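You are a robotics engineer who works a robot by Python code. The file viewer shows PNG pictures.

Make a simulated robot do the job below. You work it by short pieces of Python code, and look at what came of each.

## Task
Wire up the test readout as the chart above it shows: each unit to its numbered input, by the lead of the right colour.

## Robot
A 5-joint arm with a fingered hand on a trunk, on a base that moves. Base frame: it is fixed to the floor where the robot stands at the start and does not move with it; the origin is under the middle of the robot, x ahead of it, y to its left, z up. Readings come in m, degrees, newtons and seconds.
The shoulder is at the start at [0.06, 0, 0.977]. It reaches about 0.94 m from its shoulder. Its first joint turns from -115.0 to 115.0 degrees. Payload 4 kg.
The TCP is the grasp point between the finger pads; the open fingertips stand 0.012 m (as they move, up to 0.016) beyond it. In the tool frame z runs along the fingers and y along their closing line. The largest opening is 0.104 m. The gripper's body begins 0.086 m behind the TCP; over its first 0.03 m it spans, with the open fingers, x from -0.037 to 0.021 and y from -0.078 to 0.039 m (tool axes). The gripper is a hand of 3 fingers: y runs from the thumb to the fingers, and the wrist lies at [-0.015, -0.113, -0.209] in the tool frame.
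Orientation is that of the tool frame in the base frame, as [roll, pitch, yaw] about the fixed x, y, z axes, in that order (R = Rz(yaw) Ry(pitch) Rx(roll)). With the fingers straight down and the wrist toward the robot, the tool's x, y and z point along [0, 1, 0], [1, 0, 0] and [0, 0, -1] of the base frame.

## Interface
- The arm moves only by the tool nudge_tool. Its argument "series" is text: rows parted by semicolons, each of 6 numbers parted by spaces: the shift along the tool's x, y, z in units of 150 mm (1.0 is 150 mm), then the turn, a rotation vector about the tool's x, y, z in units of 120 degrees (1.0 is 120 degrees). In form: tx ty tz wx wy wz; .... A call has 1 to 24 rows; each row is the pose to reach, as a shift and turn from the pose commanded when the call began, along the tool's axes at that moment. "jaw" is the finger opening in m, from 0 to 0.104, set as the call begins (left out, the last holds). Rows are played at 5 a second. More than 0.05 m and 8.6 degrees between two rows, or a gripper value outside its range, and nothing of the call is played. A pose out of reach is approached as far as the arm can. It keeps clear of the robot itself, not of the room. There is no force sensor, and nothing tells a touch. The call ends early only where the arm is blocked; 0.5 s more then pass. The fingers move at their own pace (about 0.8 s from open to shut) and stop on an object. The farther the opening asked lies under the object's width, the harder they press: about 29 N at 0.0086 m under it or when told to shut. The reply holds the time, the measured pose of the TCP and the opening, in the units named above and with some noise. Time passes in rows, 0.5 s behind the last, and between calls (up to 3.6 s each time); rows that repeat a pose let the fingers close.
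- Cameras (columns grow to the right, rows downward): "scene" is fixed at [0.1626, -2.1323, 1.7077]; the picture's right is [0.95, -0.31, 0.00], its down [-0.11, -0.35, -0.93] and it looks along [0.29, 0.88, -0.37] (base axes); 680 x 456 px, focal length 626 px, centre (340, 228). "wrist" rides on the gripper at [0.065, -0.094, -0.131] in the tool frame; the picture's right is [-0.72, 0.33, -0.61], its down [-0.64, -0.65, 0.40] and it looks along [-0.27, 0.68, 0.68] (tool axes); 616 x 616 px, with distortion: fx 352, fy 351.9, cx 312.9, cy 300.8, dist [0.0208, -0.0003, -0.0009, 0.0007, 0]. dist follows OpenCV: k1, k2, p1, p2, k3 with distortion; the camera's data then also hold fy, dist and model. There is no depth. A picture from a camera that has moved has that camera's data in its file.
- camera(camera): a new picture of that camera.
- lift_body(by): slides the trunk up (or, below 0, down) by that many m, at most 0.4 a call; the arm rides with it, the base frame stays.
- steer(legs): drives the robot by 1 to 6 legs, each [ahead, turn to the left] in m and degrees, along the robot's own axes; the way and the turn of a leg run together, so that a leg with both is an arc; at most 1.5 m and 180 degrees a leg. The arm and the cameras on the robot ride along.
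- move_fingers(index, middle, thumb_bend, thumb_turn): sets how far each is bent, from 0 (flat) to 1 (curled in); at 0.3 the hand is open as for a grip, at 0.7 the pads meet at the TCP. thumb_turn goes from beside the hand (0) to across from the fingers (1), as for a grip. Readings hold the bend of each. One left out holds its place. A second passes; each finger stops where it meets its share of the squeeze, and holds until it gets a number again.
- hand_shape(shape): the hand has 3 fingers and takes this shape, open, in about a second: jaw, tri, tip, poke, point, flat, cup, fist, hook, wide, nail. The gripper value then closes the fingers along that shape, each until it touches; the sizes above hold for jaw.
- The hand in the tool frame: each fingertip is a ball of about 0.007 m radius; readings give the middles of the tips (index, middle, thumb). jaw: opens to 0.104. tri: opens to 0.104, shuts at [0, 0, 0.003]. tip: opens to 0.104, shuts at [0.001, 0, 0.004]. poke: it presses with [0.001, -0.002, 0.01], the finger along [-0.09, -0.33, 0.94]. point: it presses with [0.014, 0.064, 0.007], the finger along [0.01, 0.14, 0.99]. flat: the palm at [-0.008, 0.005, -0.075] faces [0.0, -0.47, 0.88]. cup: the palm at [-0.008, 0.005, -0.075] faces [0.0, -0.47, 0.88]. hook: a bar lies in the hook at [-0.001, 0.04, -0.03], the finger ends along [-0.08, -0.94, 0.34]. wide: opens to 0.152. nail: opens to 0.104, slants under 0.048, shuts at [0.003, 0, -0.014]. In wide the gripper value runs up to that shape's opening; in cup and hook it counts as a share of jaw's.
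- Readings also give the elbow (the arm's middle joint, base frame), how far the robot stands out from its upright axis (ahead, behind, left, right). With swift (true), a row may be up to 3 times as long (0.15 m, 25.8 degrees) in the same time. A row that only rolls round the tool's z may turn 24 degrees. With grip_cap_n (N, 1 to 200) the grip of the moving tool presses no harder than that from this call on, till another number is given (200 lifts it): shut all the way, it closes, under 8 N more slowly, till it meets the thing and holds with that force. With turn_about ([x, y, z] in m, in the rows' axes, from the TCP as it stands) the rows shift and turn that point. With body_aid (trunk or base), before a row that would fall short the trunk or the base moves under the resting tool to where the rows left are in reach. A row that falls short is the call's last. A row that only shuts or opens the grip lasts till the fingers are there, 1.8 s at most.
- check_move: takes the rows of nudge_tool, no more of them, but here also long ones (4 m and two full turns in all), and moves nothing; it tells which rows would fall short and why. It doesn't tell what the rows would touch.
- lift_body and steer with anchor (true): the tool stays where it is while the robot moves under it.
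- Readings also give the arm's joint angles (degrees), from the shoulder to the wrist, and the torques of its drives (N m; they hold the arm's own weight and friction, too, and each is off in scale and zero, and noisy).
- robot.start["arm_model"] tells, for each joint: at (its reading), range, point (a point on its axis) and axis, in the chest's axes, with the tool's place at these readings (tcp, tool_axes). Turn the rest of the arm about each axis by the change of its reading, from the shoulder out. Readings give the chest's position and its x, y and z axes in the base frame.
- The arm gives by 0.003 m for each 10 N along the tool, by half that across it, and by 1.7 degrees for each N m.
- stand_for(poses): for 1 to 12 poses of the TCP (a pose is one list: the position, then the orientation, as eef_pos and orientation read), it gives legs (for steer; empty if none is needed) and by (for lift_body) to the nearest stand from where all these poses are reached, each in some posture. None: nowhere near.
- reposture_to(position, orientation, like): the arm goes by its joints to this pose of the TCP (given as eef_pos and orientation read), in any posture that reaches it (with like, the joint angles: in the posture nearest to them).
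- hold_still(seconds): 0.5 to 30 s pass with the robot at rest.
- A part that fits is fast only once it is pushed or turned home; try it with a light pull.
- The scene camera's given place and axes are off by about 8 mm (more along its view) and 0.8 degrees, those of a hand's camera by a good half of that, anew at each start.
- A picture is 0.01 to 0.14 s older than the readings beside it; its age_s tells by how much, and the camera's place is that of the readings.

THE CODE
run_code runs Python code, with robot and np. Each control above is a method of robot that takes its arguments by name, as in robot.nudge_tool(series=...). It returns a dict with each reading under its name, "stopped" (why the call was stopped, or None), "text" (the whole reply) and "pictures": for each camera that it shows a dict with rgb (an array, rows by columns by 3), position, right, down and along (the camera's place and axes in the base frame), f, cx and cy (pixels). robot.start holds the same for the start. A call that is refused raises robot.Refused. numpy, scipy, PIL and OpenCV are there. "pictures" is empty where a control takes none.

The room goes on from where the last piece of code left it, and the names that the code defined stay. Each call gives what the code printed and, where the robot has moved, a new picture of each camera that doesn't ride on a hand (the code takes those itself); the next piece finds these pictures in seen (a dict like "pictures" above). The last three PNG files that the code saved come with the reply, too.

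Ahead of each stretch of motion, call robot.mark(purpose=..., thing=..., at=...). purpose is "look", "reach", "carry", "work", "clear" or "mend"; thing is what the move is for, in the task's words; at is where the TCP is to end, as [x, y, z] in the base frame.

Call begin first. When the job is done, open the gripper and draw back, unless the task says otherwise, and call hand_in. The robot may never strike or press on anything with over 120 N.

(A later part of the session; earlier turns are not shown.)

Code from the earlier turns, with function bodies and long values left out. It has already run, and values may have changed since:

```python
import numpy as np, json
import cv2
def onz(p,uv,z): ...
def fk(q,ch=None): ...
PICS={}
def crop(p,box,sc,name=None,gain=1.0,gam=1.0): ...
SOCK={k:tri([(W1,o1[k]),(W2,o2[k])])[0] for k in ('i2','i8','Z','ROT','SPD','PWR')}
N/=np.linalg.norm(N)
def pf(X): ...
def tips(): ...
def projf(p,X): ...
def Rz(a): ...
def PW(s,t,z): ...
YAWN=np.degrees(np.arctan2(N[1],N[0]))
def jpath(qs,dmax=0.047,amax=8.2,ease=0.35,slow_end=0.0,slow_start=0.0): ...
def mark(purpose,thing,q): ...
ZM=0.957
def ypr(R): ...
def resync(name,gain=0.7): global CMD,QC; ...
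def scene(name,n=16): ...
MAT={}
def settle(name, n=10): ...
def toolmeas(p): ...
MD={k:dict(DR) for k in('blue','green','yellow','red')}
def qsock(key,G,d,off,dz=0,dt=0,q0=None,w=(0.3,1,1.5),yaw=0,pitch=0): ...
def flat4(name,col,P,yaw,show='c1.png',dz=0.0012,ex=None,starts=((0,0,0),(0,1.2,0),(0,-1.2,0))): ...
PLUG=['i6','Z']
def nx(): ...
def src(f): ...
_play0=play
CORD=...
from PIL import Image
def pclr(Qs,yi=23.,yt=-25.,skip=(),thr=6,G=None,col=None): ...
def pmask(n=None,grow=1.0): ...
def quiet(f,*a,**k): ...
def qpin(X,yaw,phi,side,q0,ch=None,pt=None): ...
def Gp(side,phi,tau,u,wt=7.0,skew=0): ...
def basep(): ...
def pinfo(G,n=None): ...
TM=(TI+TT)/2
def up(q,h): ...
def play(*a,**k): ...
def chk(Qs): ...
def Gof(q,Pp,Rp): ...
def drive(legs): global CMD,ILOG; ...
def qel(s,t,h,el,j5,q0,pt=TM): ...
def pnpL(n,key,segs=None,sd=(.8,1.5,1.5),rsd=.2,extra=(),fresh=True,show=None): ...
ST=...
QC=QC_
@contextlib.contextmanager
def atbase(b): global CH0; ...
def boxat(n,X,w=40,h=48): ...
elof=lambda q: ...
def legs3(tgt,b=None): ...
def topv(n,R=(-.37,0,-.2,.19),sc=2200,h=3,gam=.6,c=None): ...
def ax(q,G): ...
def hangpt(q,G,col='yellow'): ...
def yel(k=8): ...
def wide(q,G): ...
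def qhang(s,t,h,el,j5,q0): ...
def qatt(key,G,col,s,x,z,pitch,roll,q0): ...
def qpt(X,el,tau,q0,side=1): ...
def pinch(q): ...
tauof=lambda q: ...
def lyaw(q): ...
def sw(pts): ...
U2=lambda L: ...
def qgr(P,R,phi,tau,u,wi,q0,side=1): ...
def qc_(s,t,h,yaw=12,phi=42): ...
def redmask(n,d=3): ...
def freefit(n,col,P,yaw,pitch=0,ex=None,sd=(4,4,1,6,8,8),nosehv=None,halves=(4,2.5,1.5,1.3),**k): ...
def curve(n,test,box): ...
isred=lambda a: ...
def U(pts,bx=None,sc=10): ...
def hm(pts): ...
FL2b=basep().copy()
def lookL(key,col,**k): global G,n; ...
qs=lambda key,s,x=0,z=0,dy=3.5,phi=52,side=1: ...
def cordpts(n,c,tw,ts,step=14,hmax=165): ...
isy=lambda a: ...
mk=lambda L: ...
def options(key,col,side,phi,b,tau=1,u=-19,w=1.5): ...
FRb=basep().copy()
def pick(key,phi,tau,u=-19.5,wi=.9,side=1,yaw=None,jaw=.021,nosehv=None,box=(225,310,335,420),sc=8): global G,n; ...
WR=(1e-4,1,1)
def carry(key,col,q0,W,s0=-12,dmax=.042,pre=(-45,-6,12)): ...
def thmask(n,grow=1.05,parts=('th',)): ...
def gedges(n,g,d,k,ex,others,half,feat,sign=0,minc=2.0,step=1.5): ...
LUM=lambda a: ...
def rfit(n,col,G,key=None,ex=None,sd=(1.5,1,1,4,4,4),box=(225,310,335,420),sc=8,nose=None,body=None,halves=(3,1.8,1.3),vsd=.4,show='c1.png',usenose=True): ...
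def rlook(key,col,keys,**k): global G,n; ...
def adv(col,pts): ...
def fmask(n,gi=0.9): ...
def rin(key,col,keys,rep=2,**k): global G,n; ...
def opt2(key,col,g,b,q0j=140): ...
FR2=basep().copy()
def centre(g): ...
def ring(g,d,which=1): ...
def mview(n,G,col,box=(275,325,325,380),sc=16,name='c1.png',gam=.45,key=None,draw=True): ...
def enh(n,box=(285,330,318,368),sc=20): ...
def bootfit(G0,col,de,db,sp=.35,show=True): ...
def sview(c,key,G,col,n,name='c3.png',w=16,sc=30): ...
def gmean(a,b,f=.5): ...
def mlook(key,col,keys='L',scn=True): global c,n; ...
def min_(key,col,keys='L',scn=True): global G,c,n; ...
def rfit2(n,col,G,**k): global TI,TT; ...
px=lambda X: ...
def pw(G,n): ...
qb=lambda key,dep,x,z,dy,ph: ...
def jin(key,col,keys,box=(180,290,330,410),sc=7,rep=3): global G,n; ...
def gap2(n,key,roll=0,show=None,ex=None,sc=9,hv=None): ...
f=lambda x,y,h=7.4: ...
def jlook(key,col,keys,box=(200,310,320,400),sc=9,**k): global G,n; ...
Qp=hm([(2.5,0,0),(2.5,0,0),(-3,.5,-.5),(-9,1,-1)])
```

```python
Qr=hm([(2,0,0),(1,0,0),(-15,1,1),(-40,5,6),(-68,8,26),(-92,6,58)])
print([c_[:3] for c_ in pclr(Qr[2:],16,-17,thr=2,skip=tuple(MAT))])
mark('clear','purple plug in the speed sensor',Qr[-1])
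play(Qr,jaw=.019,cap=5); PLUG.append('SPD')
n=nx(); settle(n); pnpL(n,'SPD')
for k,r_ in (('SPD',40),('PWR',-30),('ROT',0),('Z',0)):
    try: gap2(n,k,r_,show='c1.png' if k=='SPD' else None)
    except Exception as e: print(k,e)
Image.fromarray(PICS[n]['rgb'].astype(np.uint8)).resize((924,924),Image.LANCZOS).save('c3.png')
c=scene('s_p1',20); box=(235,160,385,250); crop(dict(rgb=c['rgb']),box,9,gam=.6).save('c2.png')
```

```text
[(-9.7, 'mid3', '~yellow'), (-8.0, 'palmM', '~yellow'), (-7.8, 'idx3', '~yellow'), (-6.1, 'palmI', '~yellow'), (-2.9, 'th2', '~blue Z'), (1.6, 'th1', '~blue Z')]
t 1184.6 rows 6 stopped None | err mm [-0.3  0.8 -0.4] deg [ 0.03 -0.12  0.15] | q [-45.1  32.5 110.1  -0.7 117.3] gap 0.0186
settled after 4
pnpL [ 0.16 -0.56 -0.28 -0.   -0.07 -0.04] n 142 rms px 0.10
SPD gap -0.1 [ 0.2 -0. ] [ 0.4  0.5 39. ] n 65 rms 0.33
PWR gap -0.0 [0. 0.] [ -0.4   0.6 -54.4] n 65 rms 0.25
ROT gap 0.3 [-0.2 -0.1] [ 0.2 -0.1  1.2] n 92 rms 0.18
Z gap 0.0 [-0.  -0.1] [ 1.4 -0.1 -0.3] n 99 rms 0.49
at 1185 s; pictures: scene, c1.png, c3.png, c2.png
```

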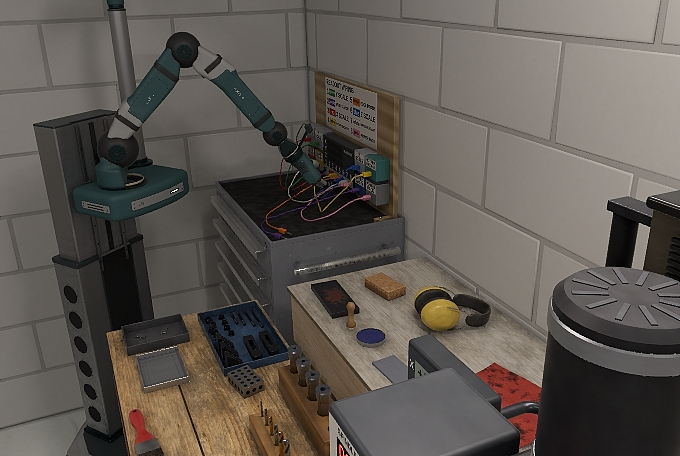

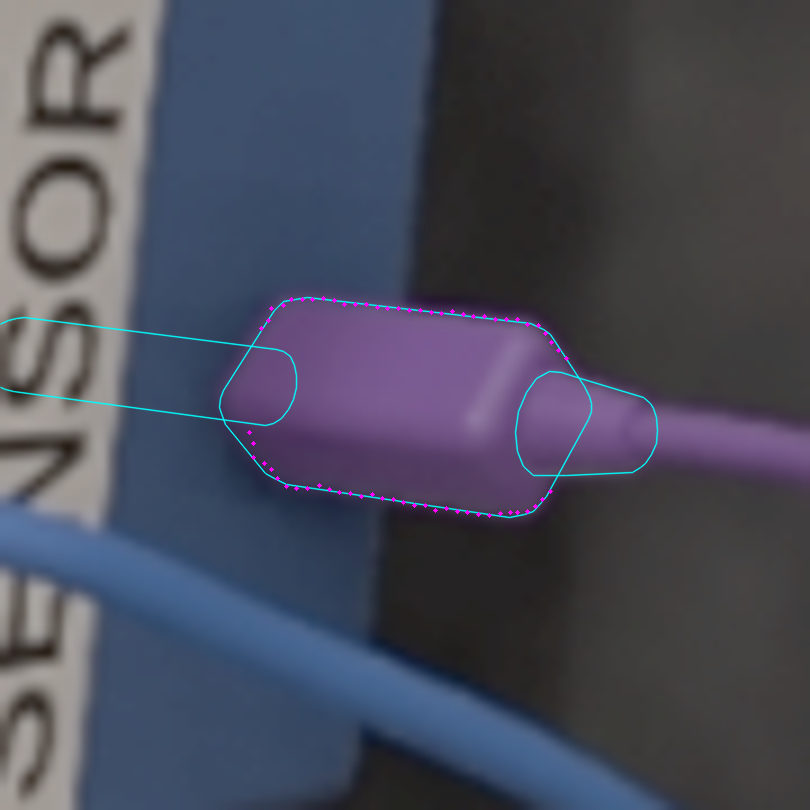

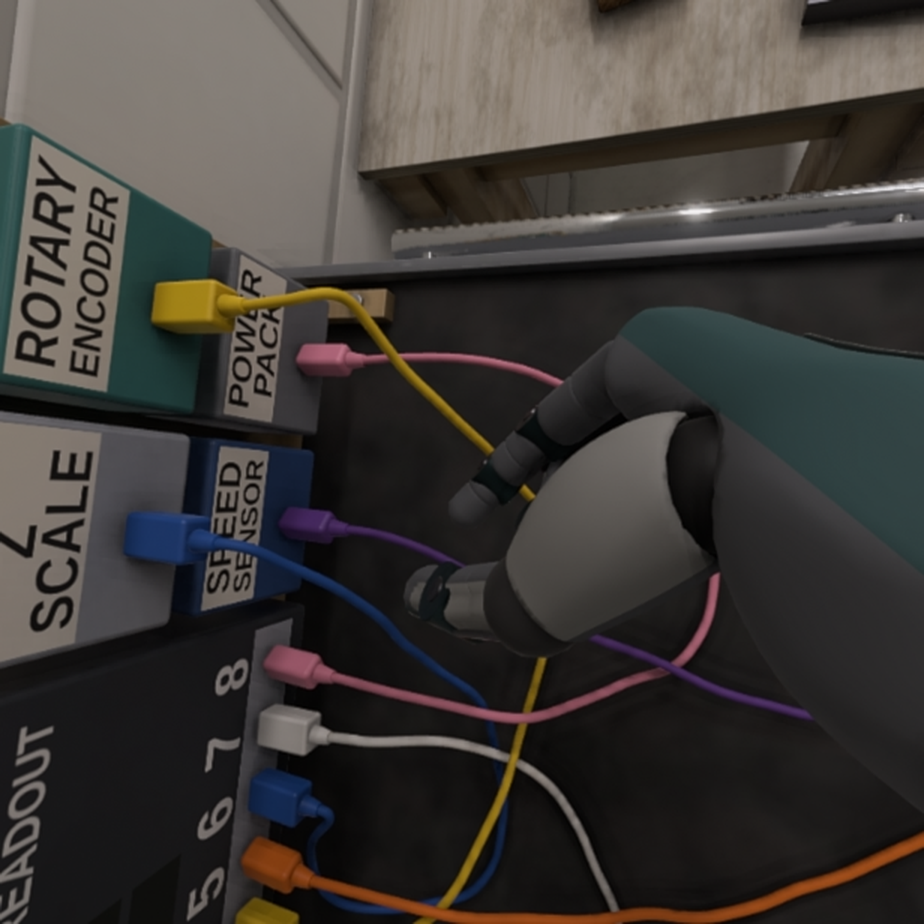

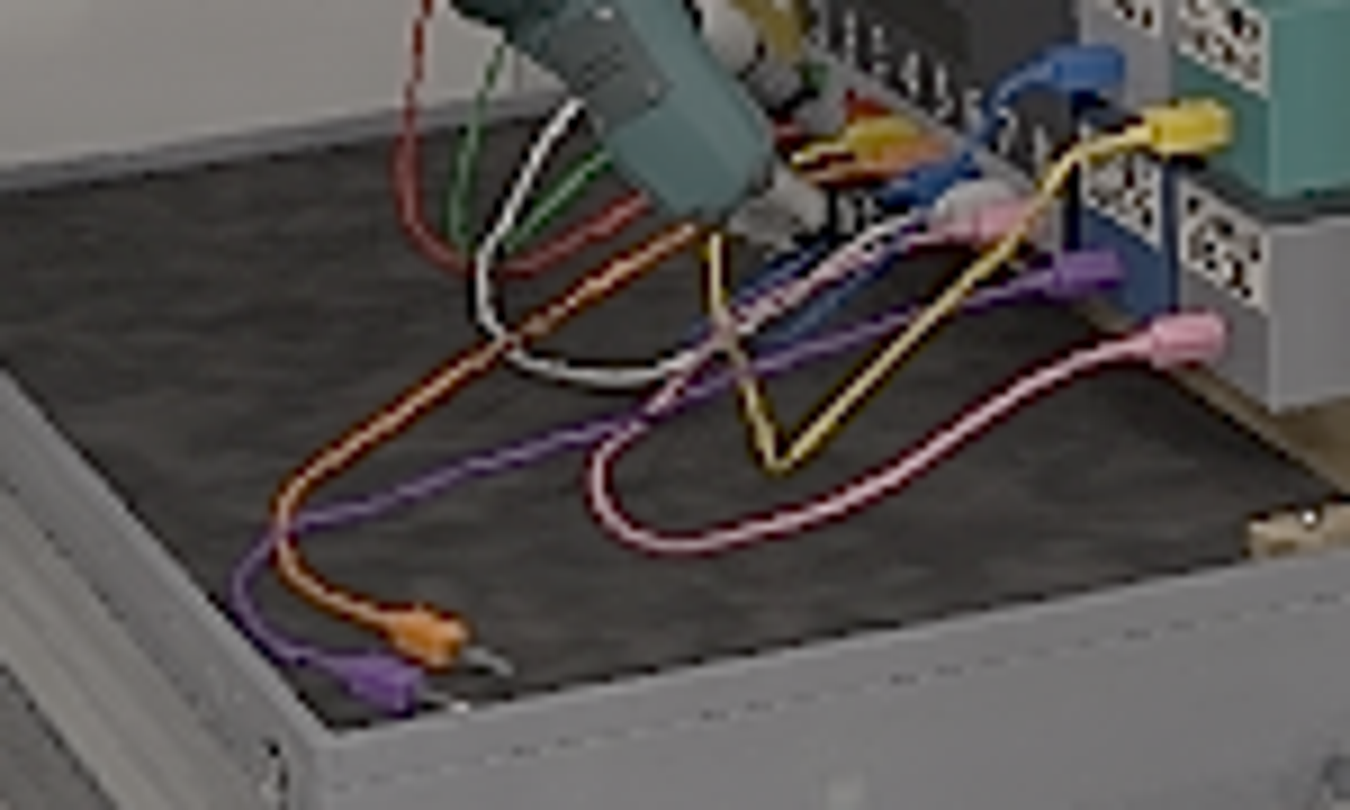

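```python
f=lambda x,y,h=7.4:pf(onz(c,(235+x/9-.5,160+y/9-.5),ZM+h/1000))[:2]
for nm,pts in (('orangeR',((508,668),(458,645),(402,626))),('purpleR',((465,707),(413,693),(355,676)))):
    p_=np.array([f(*a) for a in pts]); d_=p_[0]-p_[2]; y_=np.degrees(np.arctan2(d_[1],d_[0])); print(nm,p_.round(3).tolist(),y_.round(0),np.linalg.norm(d_).round(3))
    MAT[nm]=(PW(*p_.mean(0),ZM+.0074),YAWN+y_)
print('orange cord',[f(*a,2.5).round(3).tolist() for a in ((370,615),(310,585),(283,545),(290,500),(350,445))])
print('purple cord',[f(*a,2.5).round(3).tolist() for a in ((300,660),(255,630),(240,585),(285,532),(400,490),(550,445))])
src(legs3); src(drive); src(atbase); print(FL2b,FRb,FR2,basep())
for b in (FR2,FL2b):
  with atbase(b):
    for key in ('purpleR','orangeR'):
      P_,y_=MAT[key]; s_,t_=pf(P_)[:2]; j1=b[2]-np.degrees(np.arctan2(t_-b[1],s_-b[0]))
      for ph in (50,59,68):
        q=quiet(qgr,P_,Rz(y_),ph,1.5,-20,.3,[j1-15,52,122,-58,-70],side=-1); g=Gof(q,P_,Rz(y_)); print(b,key,ph,q.round(0),'skew %.0f'%np.degrees(np.arcsin(g[1].T[0,1])),[c_[:3] for c_ in pclr([q],16,-17,thr=1,skip=(key,)) if c_[2]!='mat'][:4])
```

```text
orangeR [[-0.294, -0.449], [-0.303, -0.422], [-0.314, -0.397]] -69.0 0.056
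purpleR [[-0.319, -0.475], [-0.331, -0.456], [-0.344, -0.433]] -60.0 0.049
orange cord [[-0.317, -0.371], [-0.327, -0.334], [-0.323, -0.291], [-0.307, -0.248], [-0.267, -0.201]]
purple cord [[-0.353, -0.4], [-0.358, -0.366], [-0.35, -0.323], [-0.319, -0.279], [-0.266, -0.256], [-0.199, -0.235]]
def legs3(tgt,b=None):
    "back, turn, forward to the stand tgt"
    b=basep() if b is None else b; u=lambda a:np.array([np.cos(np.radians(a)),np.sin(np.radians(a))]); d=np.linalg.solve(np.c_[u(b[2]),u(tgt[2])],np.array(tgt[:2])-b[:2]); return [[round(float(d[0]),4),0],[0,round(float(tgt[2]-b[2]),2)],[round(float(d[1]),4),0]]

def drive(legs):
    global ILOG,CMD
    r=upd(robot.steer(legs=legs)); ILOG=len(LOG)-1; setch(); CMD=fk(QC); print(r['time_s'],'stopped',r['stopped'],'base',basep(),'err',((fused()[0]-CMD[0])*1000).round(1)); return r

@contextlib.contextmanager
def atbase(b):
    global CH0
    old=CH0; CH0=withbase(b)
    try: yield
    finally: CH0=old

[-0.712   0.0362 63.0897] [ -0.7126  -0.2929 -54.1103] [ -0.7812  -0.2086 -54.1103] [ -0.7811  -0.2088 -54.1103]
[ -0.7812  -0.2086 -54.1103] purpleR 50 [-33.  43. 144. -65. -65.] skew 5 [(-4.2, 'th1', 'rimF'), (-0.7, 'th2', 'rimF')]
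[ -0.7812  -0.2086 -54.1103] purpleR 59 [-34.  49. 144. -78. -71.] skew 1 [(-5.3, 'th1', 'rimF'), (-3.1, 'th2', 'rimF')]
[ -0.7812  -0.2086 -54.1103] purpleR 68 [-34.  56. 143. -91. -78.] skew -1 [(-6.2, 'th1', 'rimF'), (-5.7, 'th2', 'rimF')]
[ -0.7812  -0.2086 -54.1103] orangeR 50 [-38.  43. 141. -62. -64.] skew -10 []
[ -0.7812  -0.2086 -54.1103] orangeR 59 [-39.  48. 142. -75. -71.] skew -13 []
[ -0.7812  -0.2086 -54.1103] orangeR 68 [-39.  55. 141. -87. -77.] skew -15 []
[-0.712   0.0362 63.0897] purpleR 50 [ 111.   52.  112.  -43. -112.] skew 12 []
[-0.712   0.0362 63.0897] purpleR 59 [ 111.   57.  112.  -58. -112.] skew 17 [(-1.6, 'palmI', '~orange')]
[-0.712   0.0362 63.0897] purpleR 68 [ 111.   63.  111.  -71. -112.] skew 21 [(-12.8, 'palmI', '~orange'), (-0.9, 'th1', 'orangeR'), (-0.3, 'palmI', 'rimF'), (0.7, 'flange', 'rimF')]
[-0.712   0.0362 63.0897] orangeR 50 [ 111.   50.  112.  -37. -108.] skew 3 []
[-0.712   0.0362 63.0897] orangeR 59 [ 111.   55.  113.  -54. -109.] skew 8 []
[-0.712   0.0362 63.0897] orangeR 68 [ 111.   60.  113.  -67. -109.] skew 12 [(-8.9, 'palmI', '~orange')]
at 1185 s; pictures: none, as the robot has not moved
```

```python
CORD['purple']=mk([(-.037,-.321,.07),(-.09,-.305,.055),(-.15,-.275,.035),(-.2,-.25,.015),(-.266,-.25,.004),(-.319,-.279,.006),(-.35,-.323,.003),(-.358,-.366,.003),(-.353,-.41,.004)])
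CORD['orange']=mk([(-.037,-.159,.07),(-.09,-.152,.06),(-.17,-.15,.025),(-.22,-.165,.008),(-.267,-.2,.003),(-.307,-.248,.003),(-.323,-.291,.003),(-.327,-.334,.003),(-.317,-.385,.005)])
for key,col in (('i2','purple'),('EDG','orange')):
  for ph in (52,59,66):
    g=centre(Gp(-1,ph,1.5,-21,1.5)); q=np.array([-75 if key=='i2' else -92,55,85,-10,-90.])
    for s in (-3,12,20,29.8):
        q,e=quiet(qsock,key,g,MD[col],-s/1000,q0=q,w=WR); cl=pclr([q],11.5,-12,skip=tuple(MAT),thr=2)
        if s in (20,29.8): print(key,ph,s,q.round(0),e,'el %.0f'%elof(q),[c_[:3] for c_ in cl if c_[2][0]!='~'][:4],[c_[:3] for c_ in cl if c_[2][0]=='~'][:3])
for ph in (56,62,68):
    for dy in (0,-5):
        q=quiet(qpin,SOCK['i2']-N*.022,dy,ph,1,[-70,52,90,-9,140],pt=TM); print(ph,dy,q[0].round(0),round(q[1]),[c_[:3] for c_ in pclr([q[0]],11,-11,skip=tuple(MAT),thr=3)][:5])
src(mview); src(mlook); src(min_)
```

```text
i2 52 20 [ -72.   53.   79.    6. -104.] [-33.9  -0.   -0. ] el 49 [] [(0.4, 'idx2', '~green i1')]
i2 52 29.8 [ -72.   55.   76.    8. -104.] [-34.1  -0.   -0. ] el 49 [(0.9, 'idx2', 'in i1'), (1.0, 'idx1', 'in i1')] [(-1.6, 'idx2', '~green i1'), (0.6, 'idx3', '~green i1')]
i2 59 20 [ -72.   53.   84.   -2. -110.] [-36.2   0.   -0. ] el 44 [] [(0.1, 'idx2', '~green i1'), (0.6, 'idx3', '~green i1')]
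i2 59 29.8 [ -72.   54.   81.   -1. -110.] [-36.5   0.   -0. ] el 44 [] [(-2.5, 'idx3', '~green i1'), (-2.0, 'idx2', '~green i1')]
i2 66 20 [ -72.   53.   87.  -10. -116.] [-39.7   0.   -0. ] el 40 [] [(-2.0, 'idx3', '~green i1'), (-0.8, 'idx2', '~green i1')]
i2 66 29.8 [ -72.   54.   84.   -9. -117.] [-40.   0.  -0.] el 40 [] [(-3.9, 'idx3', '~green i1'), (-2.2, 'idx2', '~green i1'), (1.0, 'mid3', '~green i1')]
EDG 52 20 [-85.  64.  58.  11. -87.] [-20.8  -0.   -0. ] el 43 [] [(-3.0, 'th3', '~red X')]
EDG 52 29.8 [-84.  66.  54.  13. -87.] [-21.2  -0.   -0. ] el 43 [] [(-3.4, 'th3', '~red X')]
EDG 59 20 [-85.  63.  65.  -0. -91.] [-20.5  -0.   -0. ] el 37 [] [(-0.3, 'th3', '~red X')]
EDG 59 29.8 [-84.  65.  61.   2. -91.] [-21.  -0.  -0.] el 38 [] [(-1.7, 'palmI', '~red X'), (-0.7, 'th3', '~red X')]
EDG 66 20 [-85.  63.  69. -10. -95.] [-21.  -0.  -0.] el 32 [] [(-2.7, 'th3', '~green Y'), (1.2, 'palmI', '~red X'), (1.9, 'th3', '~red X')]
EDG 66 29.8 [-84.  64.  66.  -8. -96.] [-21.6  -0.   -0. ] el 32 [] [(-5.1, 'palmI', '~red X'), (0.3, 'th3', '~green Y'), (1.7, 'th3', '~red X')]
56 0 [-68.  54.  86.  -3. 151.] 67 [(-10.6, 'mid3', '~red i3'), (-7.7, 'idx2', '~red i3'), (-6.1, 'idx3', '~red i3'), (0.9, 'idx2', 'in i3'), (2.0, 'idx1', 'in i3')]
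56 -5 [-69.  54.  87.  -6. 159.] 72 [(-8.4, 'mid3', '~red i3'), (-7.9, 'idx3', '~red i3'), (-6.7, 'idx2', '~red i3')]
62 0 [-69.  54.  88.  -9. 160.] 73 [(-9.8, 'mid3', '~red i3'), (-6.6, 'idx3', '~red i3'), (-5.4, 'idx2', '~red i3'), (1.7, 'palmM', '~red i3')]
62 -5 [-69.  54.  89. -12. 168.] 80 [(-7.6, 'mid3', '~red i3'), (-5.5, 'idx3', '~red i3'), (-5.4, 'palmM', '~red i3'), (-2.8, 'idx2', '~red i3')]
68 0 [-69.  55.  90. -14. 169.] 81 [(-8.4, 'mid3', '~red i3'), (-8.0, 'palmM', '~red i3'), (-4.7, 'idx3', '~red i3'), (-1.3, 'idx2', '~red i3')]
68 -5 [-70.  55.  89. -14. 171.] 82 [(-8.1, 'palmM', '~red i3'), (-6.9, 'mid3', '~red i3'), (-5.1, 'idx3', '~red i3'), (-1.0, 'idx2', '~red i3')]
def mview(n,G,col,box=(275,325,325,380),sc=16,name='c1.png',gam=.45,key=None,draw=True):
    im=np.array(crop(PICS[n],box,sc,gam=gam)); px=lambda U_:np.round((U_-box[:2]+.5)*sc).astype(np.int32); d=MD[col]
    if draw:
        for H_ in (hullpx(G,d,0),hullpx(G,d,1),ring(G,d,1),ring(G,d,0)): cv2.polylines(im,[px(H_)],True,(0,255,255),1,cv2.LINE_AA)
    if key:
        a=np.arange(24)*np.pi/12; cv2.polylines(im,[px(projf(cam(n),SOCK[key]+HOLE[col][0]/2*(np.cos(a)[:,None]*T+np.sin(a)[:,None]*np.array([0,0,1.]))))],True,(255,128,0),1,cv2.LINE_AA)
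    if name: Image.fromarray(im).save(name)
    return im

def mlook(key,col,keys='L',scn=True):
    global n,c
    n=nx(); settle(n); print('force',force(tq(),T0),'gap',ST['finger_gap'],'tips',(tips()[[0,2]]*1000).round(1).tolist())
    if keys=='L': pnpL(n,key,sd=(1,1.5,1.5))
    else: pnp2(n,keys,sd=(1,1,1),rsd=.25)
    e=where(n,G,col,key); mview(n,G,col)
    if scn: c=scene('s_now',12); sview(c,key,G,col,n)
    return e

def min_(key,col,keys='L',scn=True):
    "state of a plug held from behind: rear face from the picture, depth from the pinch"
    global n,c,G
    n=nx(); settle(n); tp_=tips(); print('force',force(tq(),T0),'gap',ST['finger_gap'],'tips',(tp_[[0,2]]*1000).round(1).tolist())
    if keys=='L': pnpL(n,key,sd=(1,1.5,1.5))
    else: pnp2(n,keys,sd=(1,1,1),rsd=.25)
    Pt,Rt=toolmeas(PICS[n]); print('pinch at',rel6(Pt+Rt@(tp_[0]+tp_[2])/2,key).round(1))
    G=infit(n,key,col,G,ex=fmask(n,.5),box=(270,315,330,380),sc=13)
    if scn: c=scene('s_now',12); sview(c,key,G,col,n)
at 1185 s; pictures: none, as the robot has not moved
```

```python
resync(n,1)
P_,y_=MAT['purpleR']; qP=qgr(P_,Rz(y_),56,1.5,-20,.3,[-34,47,144,-74,-69],side=-1); qH=up(qP,25); print(qH.round(0),elof(qH),elof(QC))
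a=qel(-.17,-.335,185,elof(QC)+5,80,QC); b=qel(-.27,-.385,175,elof(QC)+5,0,a); c_=qel(-.33,-.425,105,elof(qH)+8,-52,b)
Qs=jpath([QC,a,b,c_,qH],dmax=.045,amax=8.3,slow_end=.012); print(len(Qs),pclr(Qs,19,-20,thr=8)); print(np.array(Qs).round(0)[::3])
for q in Qs[::3]:
    P,R=fk(q); print((pf(P)-[0,0,ZM]).round(3),'cam',(pf(P+R@[.065,-.094,-.131])-[0,0,ZM]).round(3))
print(chk(Qs[:12])[:60]); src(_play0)
```

```text
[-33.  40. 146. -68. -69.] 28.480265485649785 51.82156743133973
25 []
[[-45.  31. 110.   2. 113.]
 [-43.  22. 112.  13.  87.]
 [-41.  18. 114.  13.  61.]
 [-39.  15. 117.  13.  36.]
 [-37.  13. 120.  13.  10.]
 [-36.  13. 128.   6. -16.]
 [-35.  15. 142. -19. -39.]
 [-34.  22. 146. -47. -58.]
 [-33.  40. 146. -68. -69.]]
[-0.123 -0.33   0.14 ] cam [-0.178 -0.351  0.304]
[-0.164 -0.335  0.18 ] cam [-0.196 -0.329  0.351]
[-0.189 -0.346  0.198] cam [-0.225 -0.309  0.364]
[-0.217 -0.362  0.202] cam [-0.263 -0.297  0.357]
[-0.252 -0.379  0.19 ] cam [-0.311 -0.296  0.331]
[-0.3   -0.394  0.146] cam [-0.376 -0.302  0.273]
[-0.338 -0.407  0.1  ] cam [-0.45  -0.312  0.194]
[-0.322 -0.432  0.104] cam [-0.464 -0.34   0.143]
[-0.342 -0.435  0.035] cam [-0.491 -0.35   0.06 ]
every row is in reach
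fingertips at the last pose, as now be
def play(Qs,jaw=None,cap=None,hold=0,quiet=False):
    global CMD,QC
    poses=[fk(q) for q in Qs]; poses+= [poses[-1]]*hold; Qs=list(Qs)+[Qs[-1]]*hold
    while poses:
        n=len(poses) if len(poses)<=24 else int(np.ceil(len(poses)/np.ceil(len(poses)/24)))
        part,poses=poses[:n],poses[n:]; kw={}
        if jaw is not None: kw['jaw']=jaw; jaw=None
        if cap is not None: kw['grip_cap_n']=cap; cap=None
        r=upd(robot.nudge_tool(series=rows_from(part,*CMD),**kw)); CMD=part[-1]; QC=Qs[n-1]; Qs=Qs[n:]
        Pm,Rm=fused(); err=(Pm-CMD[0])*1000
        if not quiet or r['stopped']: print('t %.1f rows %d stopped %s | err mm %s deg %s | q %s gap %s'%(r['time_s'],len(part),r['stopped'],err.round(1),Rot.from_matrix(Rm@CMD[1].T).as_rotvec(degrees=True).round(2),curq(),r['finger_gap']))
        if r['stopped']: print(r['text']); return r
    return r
at 1185 s; pictures: scene
```

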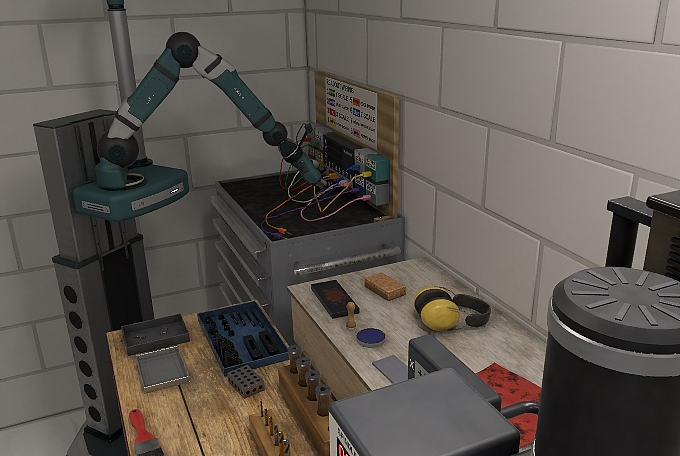

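```python
mark('reach','purple lead, right plug',qP)
play(Qs[:12],jaw=.021,cap=6.5); t_=chk(Qs[12:]); print(t_[:200])
if t_.startswith('every row'):
    play(Qs[12:]); n=nx(); settle(n)
    Image.fromarray(np.array(crop(PICS[n],(130,180,500,550),3,gam=.55))).save('c3.png')
    im=topv(n,R=(-.39,-.26,-.50,-.34),sc=7000,h=7.4,gam=.5); Image.fromarray(im).save('c1.png')
```

```text
t 1187.4 rows 12 stopped None | err mm [-0.9  1.2  1.3] deg [-0.07 -0.21  0.2 ] | q [-38.2  12.8 118.9  12.8  18.3] gap 0.0195
every row is in reach
fingertips at the last pose, as now bent (base frame): [[0.52, -0.376, 0.995], [0.483, -0.355, 1.032], [0.489, -0.395, 0.997]]
t 1190.6 rows 13 stopped None | err mm [0.6 0.1 3.2] deg [ 0.31  0.1  -0.02] | q [-33.6  39.2 146.7 -67.3 -68.9] gap 0.0195
settled after 2
at 1191 s; pictures: scene, c3.png, c1.png
```

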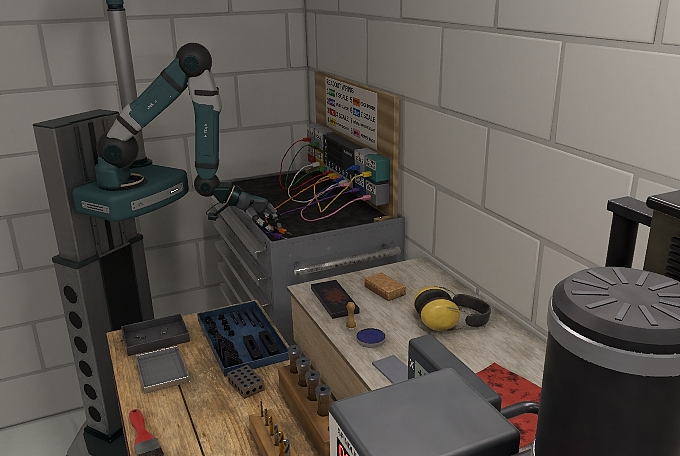

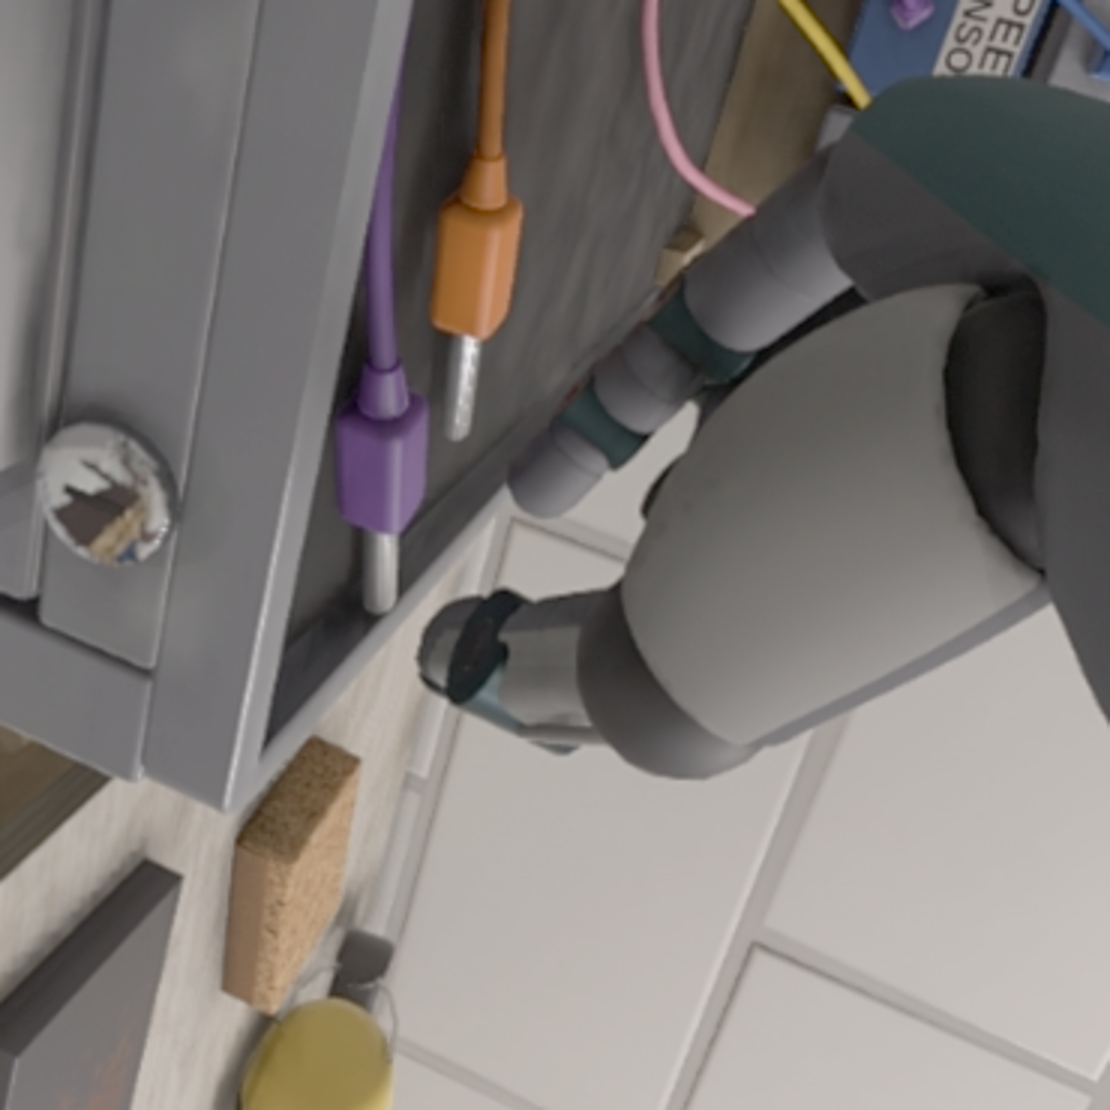

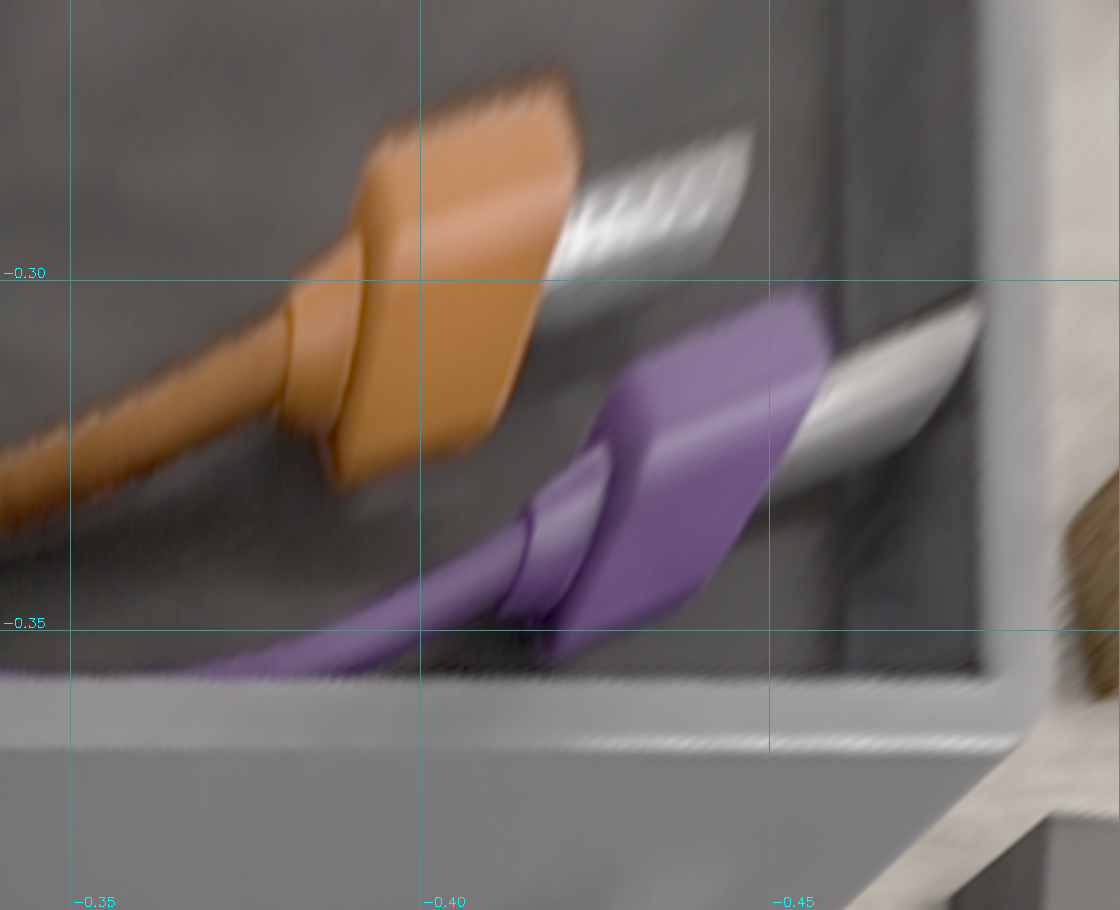

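```python
Pt,Rt=toolmeas(PICS[n]); ex=pmask(n); res={}
for key,(s_,t_,y_),sh in (('purpleR',(-.325,-.450,-62),'c1.png'),('orangeR',(-.296,-.418,-69),'c2.png')):
    col=key[:-1]; P_=PW(s_,t_,ZM+.0074)
    g,(P2,y2)=flat4(n,col,P_,YAWN+y_,ex=ex,show=None)
    g=rfit(n,col,g,ex=ex,sd=(5,5,1.5,3,2,6),vsd=1e3,box=boxat(n,P2+Rz(y2)@[-.005,0,0],45,60),sc=7,show=sh)
    Pw,Rw=Pt+Rt@g[0],Rt@g[1]; print(key,(pf(Pw)-[0,0,ZM]).round(4),ypr(Rz(YAWN).T@Rw)); res[key]=(Pw,Rw)
box=(262,220,300,246); sc=30; im=np.array(crop(dict(rgb=c['rgb']),box,sc,gam=.6)); px=lambda X:tuple(int(a) for a in (projf(c,X)[0]-box[:2]+.5)*sc)
for Pw,Rw in res.values():
    for u_ in (.0298,0,-.028,-.0368): cv2.circle(im,px(Pw+Rw@[u_,0,0]),4,(0,255,255),-1)
for t_ in (-.36,-.42,-.474): cv2.circle(im,px(PW(-.363,t_,ZM+.012)),4,(255,0,0),-1)
Image.fromarray(im).save('c3.png')
```

```text
flat [-0.3242 -0.447 ] yaw -65.2 moved [-2.3  2.2] -3.2 rms 13.3
theta 43.0 nose down 38.6 left side down 38.1 front XHD [ 14.8 -11.4  32.4] index [-15.3   6.7  27.9] thumb [-14.4 -29.4  30.2]
rfit [ 0.7  0.2 -0.3  1.2  0.2 -1.5  0.1] sd [1.5 1.2 0.6 1.1 0.3 0.5 0.2] n 78 26 cost 7.1
tau 3.2  phi 55.4 skew -4.4 index [-16.4   7.1  28. ] thumb [-14.4 -28.9  31.1]
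purpleR [-0.3241 -0.4478  0.0071] [-66.7   0.2   1.2]
flat [-0.2991 -0.4152] yaw -71.2 moved [-3.8 -1.9] -2.2 rms 10.9
theta 47.5 nose down 33.7 left side down 42.8 front XHD [23.2 26.7 43.2] index [  6.1 -28.9  27.9] thumb [ 10.9 -64.7  30.2]
rfit [ 1.9  1.9 -0.6  1.3  0.7 -0.2  0.1] sd [1.2 1.8 0.7 1.2 0.3 0.9 0.2] n 84 25 cost 14.0
tau 3.4  phi 56.1 skew -9.1 index [  4.  -30.1  29.5] thumb [  8.9 -65.8  32.7]
orangeR [-0.2967 -0.4164  0.0066] [-71.5   0.7   1.3]
at 1191 s; pictures: c1.png, c2.png, c3.png
```

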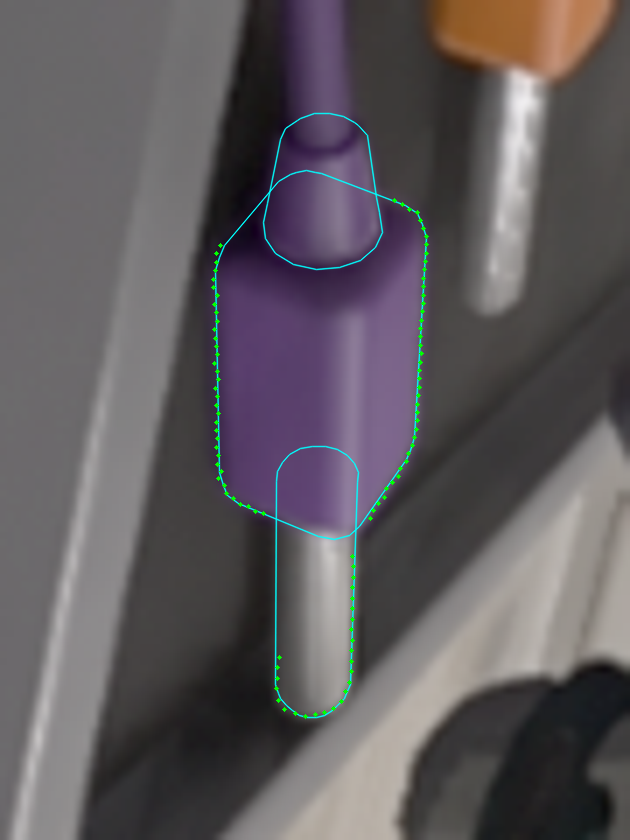

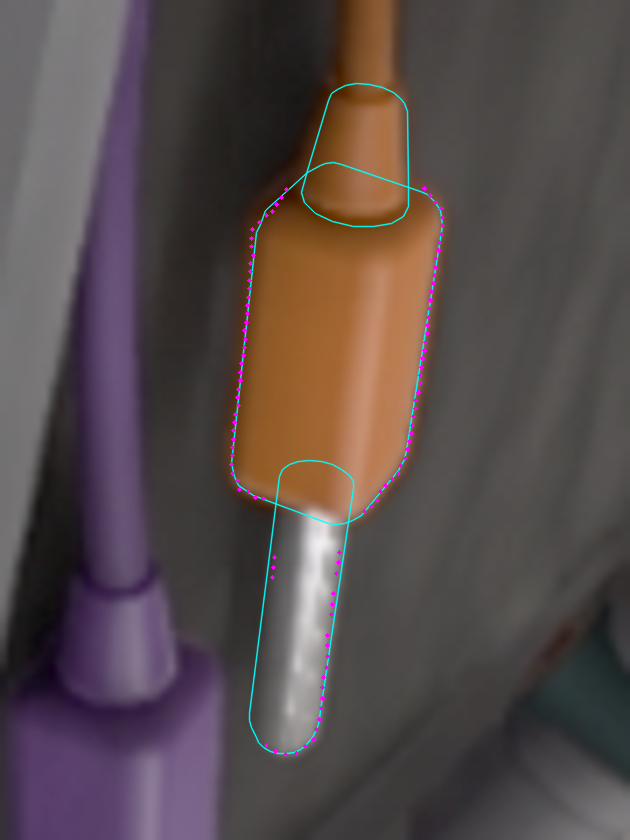

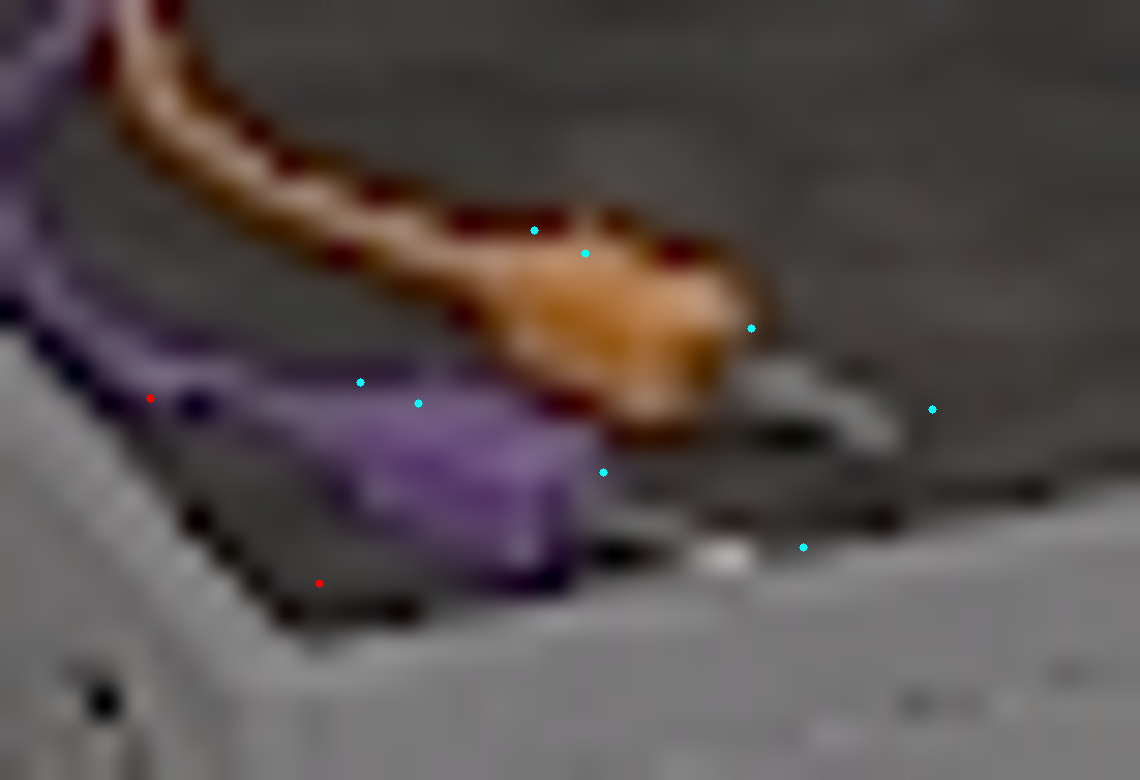

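```python
MAT['purpleR']=(PW(-.3241,-.4476,ZM+.0074),YAWN-66.2); MAT['orangeR']=(PW(-.298,-.416,ZM+.0074),YAWN-71.4)
resync(n,1); P_,y_=MAT['purpleR']
qP=qgr(P_,Rz(y_),57,1.5,-20.5,.3,QC,side=-1); g=Gof(qP,P_,Rz(y_)); pinfo(g); print([c_[:3] for c_ in pclr([qP],17.5,-18.5,thr=3,skip=('purpleR',))])
play([up(qP,19),up(qP,8),up(qP,1.5),qP],jaw=.021,cap=6.5)
n=nx(); settle(n); Pt,Rt=toolmeas(PICS[n]); g=(Rt.T@(P_-Pt),Rt.T@Rz(y_)); print(tips().round(4).tolist())
g=rfit(n,'purple',g,ex=pmask(n),sd=(3,3,1,3,2,4),vsd=1e3,box=(255,290,345,390),sc=9,usenose=False)
Pw,Rw=Pt+Rt@g[0],Rt@g[1]; print((pf(Pw)-[0,0,ZM]).round(4),ypr(Rz(YAWN).T@Rw))
```

```text
tau 1.5  phi 57.0 skew -5.7 index [-21.5  17.5   0.1] thumb [-18.8 -18.6   2.1]
[(-1.4, 'th2', 'rimF'), (0.4, 'idx1', 'mat'), (0.4, 'th1', 'rimF'), (1.1, 'th1', 'mat')]
t 1191.8 rows 4 stopped None | err mm [-0.7 -0.2 -0.1] deg [-0.4  -0.11  0.18] | q [-35.   47.2 143.9 -74.4 -70.2] gap 0.0194
settled after 2
[[0.0003, 0.0169, 0.0043], [-0.009, -0.004, -0.0484], [-0.0001, -0.0193, 0.003]]
rfit [ 0.2 -0.5 -0.2 -0.3  0.3 -0.2 -0. ] sd [2.2 1.9 0.4 2.9 1.1 3.8 0.2] n 16 0 cost 0.4
tau 1.3  phi 57.7 skew -6.0 index [-21.5  17.2  -0.1] thumb [-18.6 -18.9   1.8]
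[-0.3245 -0.448   0.0071] [-66.4   0.3  -0.3]
at 1192 s; pictures: scene, c1.png
```

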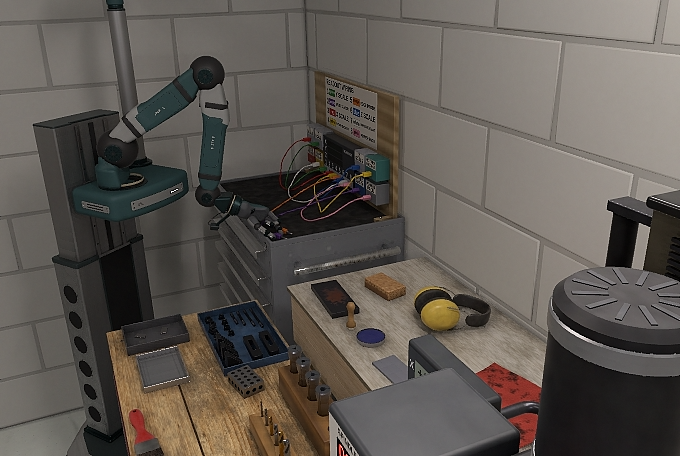

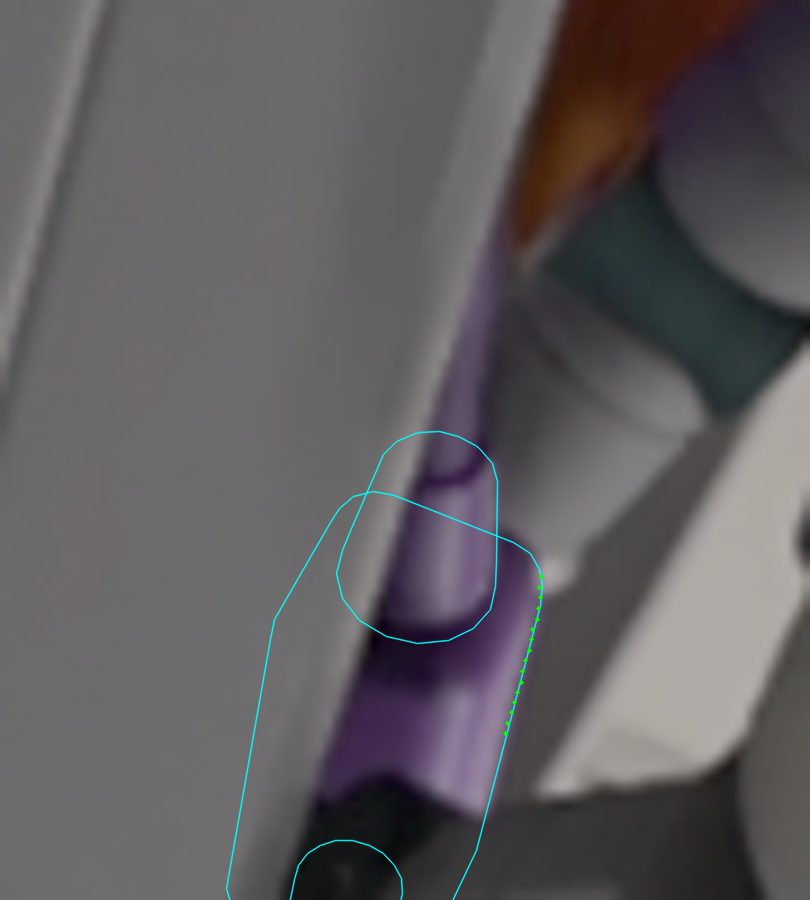

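```python
play([qP],jaw=0,cap=6.5); n=nx(); settle(n,6); print(ST['finger_gap'],tips().round(4).tolist())
G=centre(g); resync(n,1); MAT.pop('purpleR',None)
Qs=carry('i2','purple',np.array([-72,50,90,-4,-110.]),[(-.325,-.41,80),(-.30,-.31,165),(-.25,-.17,185),(-.18,-.085,150)],s0=-8,pre=(-50,0,24))
for q in Qs[::2]:
    P,R=fk(q); print(q.round(0),(pf(P)-[0,0,ZM]).round(3),ypr(Rz(YAWN).T@R@G[1]))
mview(n,G,'purple',box=(255,290,345,390),sc=9)
```

```text
t 1193.1 rows 1 stopped None | err mm [-0.5 -0.2  0.1] deg [-0.39 -0.15  0.21] | q [-35.   47.2 143.9 -74.4 -70.1] gap 0.008
0.008 [[0.0012, 0.0104, 0.0042], [-0.0088, -0.0042, -0.0526], [0.0, -0.0128, 0.0033]]
[ -72.9   49.7   86.7    3.6 -113.9] [-41.   0.  -0.]
!! qel [ 2.6 -0.7 -0.6  5.6]
!! qel [ 1.2 -0.   0.2  3.9]
19 [(-1.1, 'nose', 'rimR', 0)]
every row is in reach
fingerti
[-35.  46. 144. -74. -70.] [-0.334 -0.427  0.016] [-66.4   0.2  -0.3]
[-35.  38. 146. -64. -72.] [-0.33  -0.424  0.043] [-65.    1.2  -3.9]
[-41.  19. 146. -39. -79.] [-0.314 -0.39   0.112] [-56.3   1.8 -12.4]
[-49.   7. 146. -27. -83.] [-0.3   -0.33   0.165] [-45.7  -0.1 -15.3]
[-59.   7. 144. -21. -88.] [-0.289 -0.25   0.168] [-32.1  -0.1 -20.6]
[-68.   9. 138. -18. -93.] [-0.257 -0.176  0.185] [-20.6  -2.9 -23. ]
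[ -74.   18.  126.  -12. -100.] [-0.214 -0.109  0.173] [-10.   -3.2 -28.7]
[ -75.   31.  111.   -5. -107.] [-0.153 -0.074  0.132] [ -3.2  -1.5 -35.7]
[ -74.   45.   93.    2. -113.] [-0.087 -0.062  0.086] [  0.3   0.2 -40.6]
[ -73.   50.   87.    4. -114.] [-0.061 -0.064  0.072] [ -0.  -0. -41.]
at 1193 s; pictures: scene, c1.png
```

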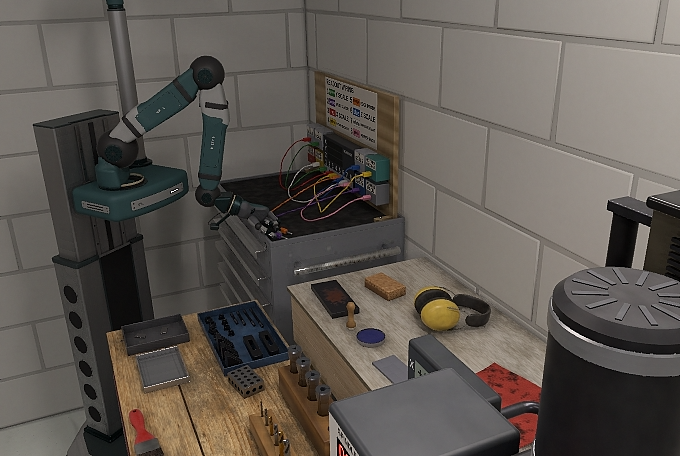

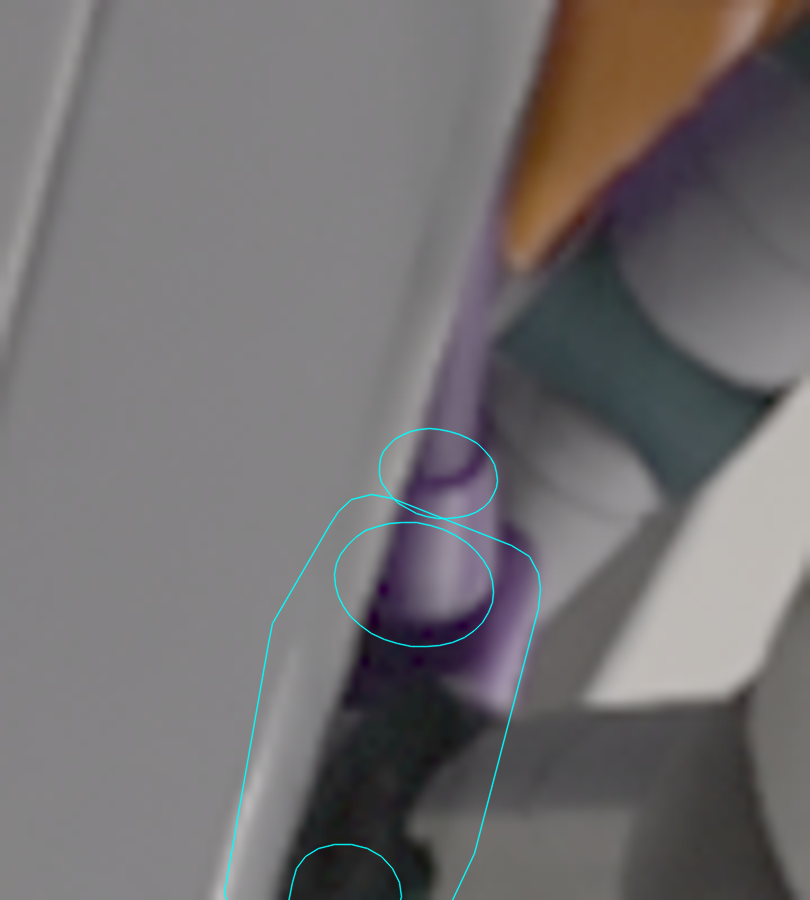

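```python
mark('carry','purple lead, right plug, to input 2',Qs[-1])
play(Qs[:5],jaw=0,cap=9)
n=nx(); settle(n); print('gap',ST['finger_gap'],tips().round(4).tolist())
G=rfit2(n,'purple',G,ex=fmask(n,.5),sd=(2,2,2,4,4,5),box=(260,300,340,420),sc=9,vsd=.5)
crop(PICS[n],(200,240,400,460),5,gam=.55).save('c3.png')
```

```text
t 1194.8 rows 5 stopped None | err mm [-1.   0.5  0.9] deg [0.09 0.14 0.07] | q [-40.8  17.9 146.7 -38.1 -78.8] gap 0.0064
settled after 2
gap 0.0064 [[0.0005, 0.0099, 0.0048], [-0.0094, -0.0017, -0.0579], [0.0, -0.0128, 0.0033]]
rfit [-3.5 -0.7 -0.5 -2.7 -1.4  1.6  0. ] sd [0.7 0.5 0.1 1.3 0.2 0.4 0.1] n 31 19 cost 10.8
tau -1.5  phi 56.2 skew -4.5 index [-16.7  11.1   0.6] thumb [-15.9 -11.6   1.3]
at 1195 s; pictures: scene, c1.png, c3.png
```

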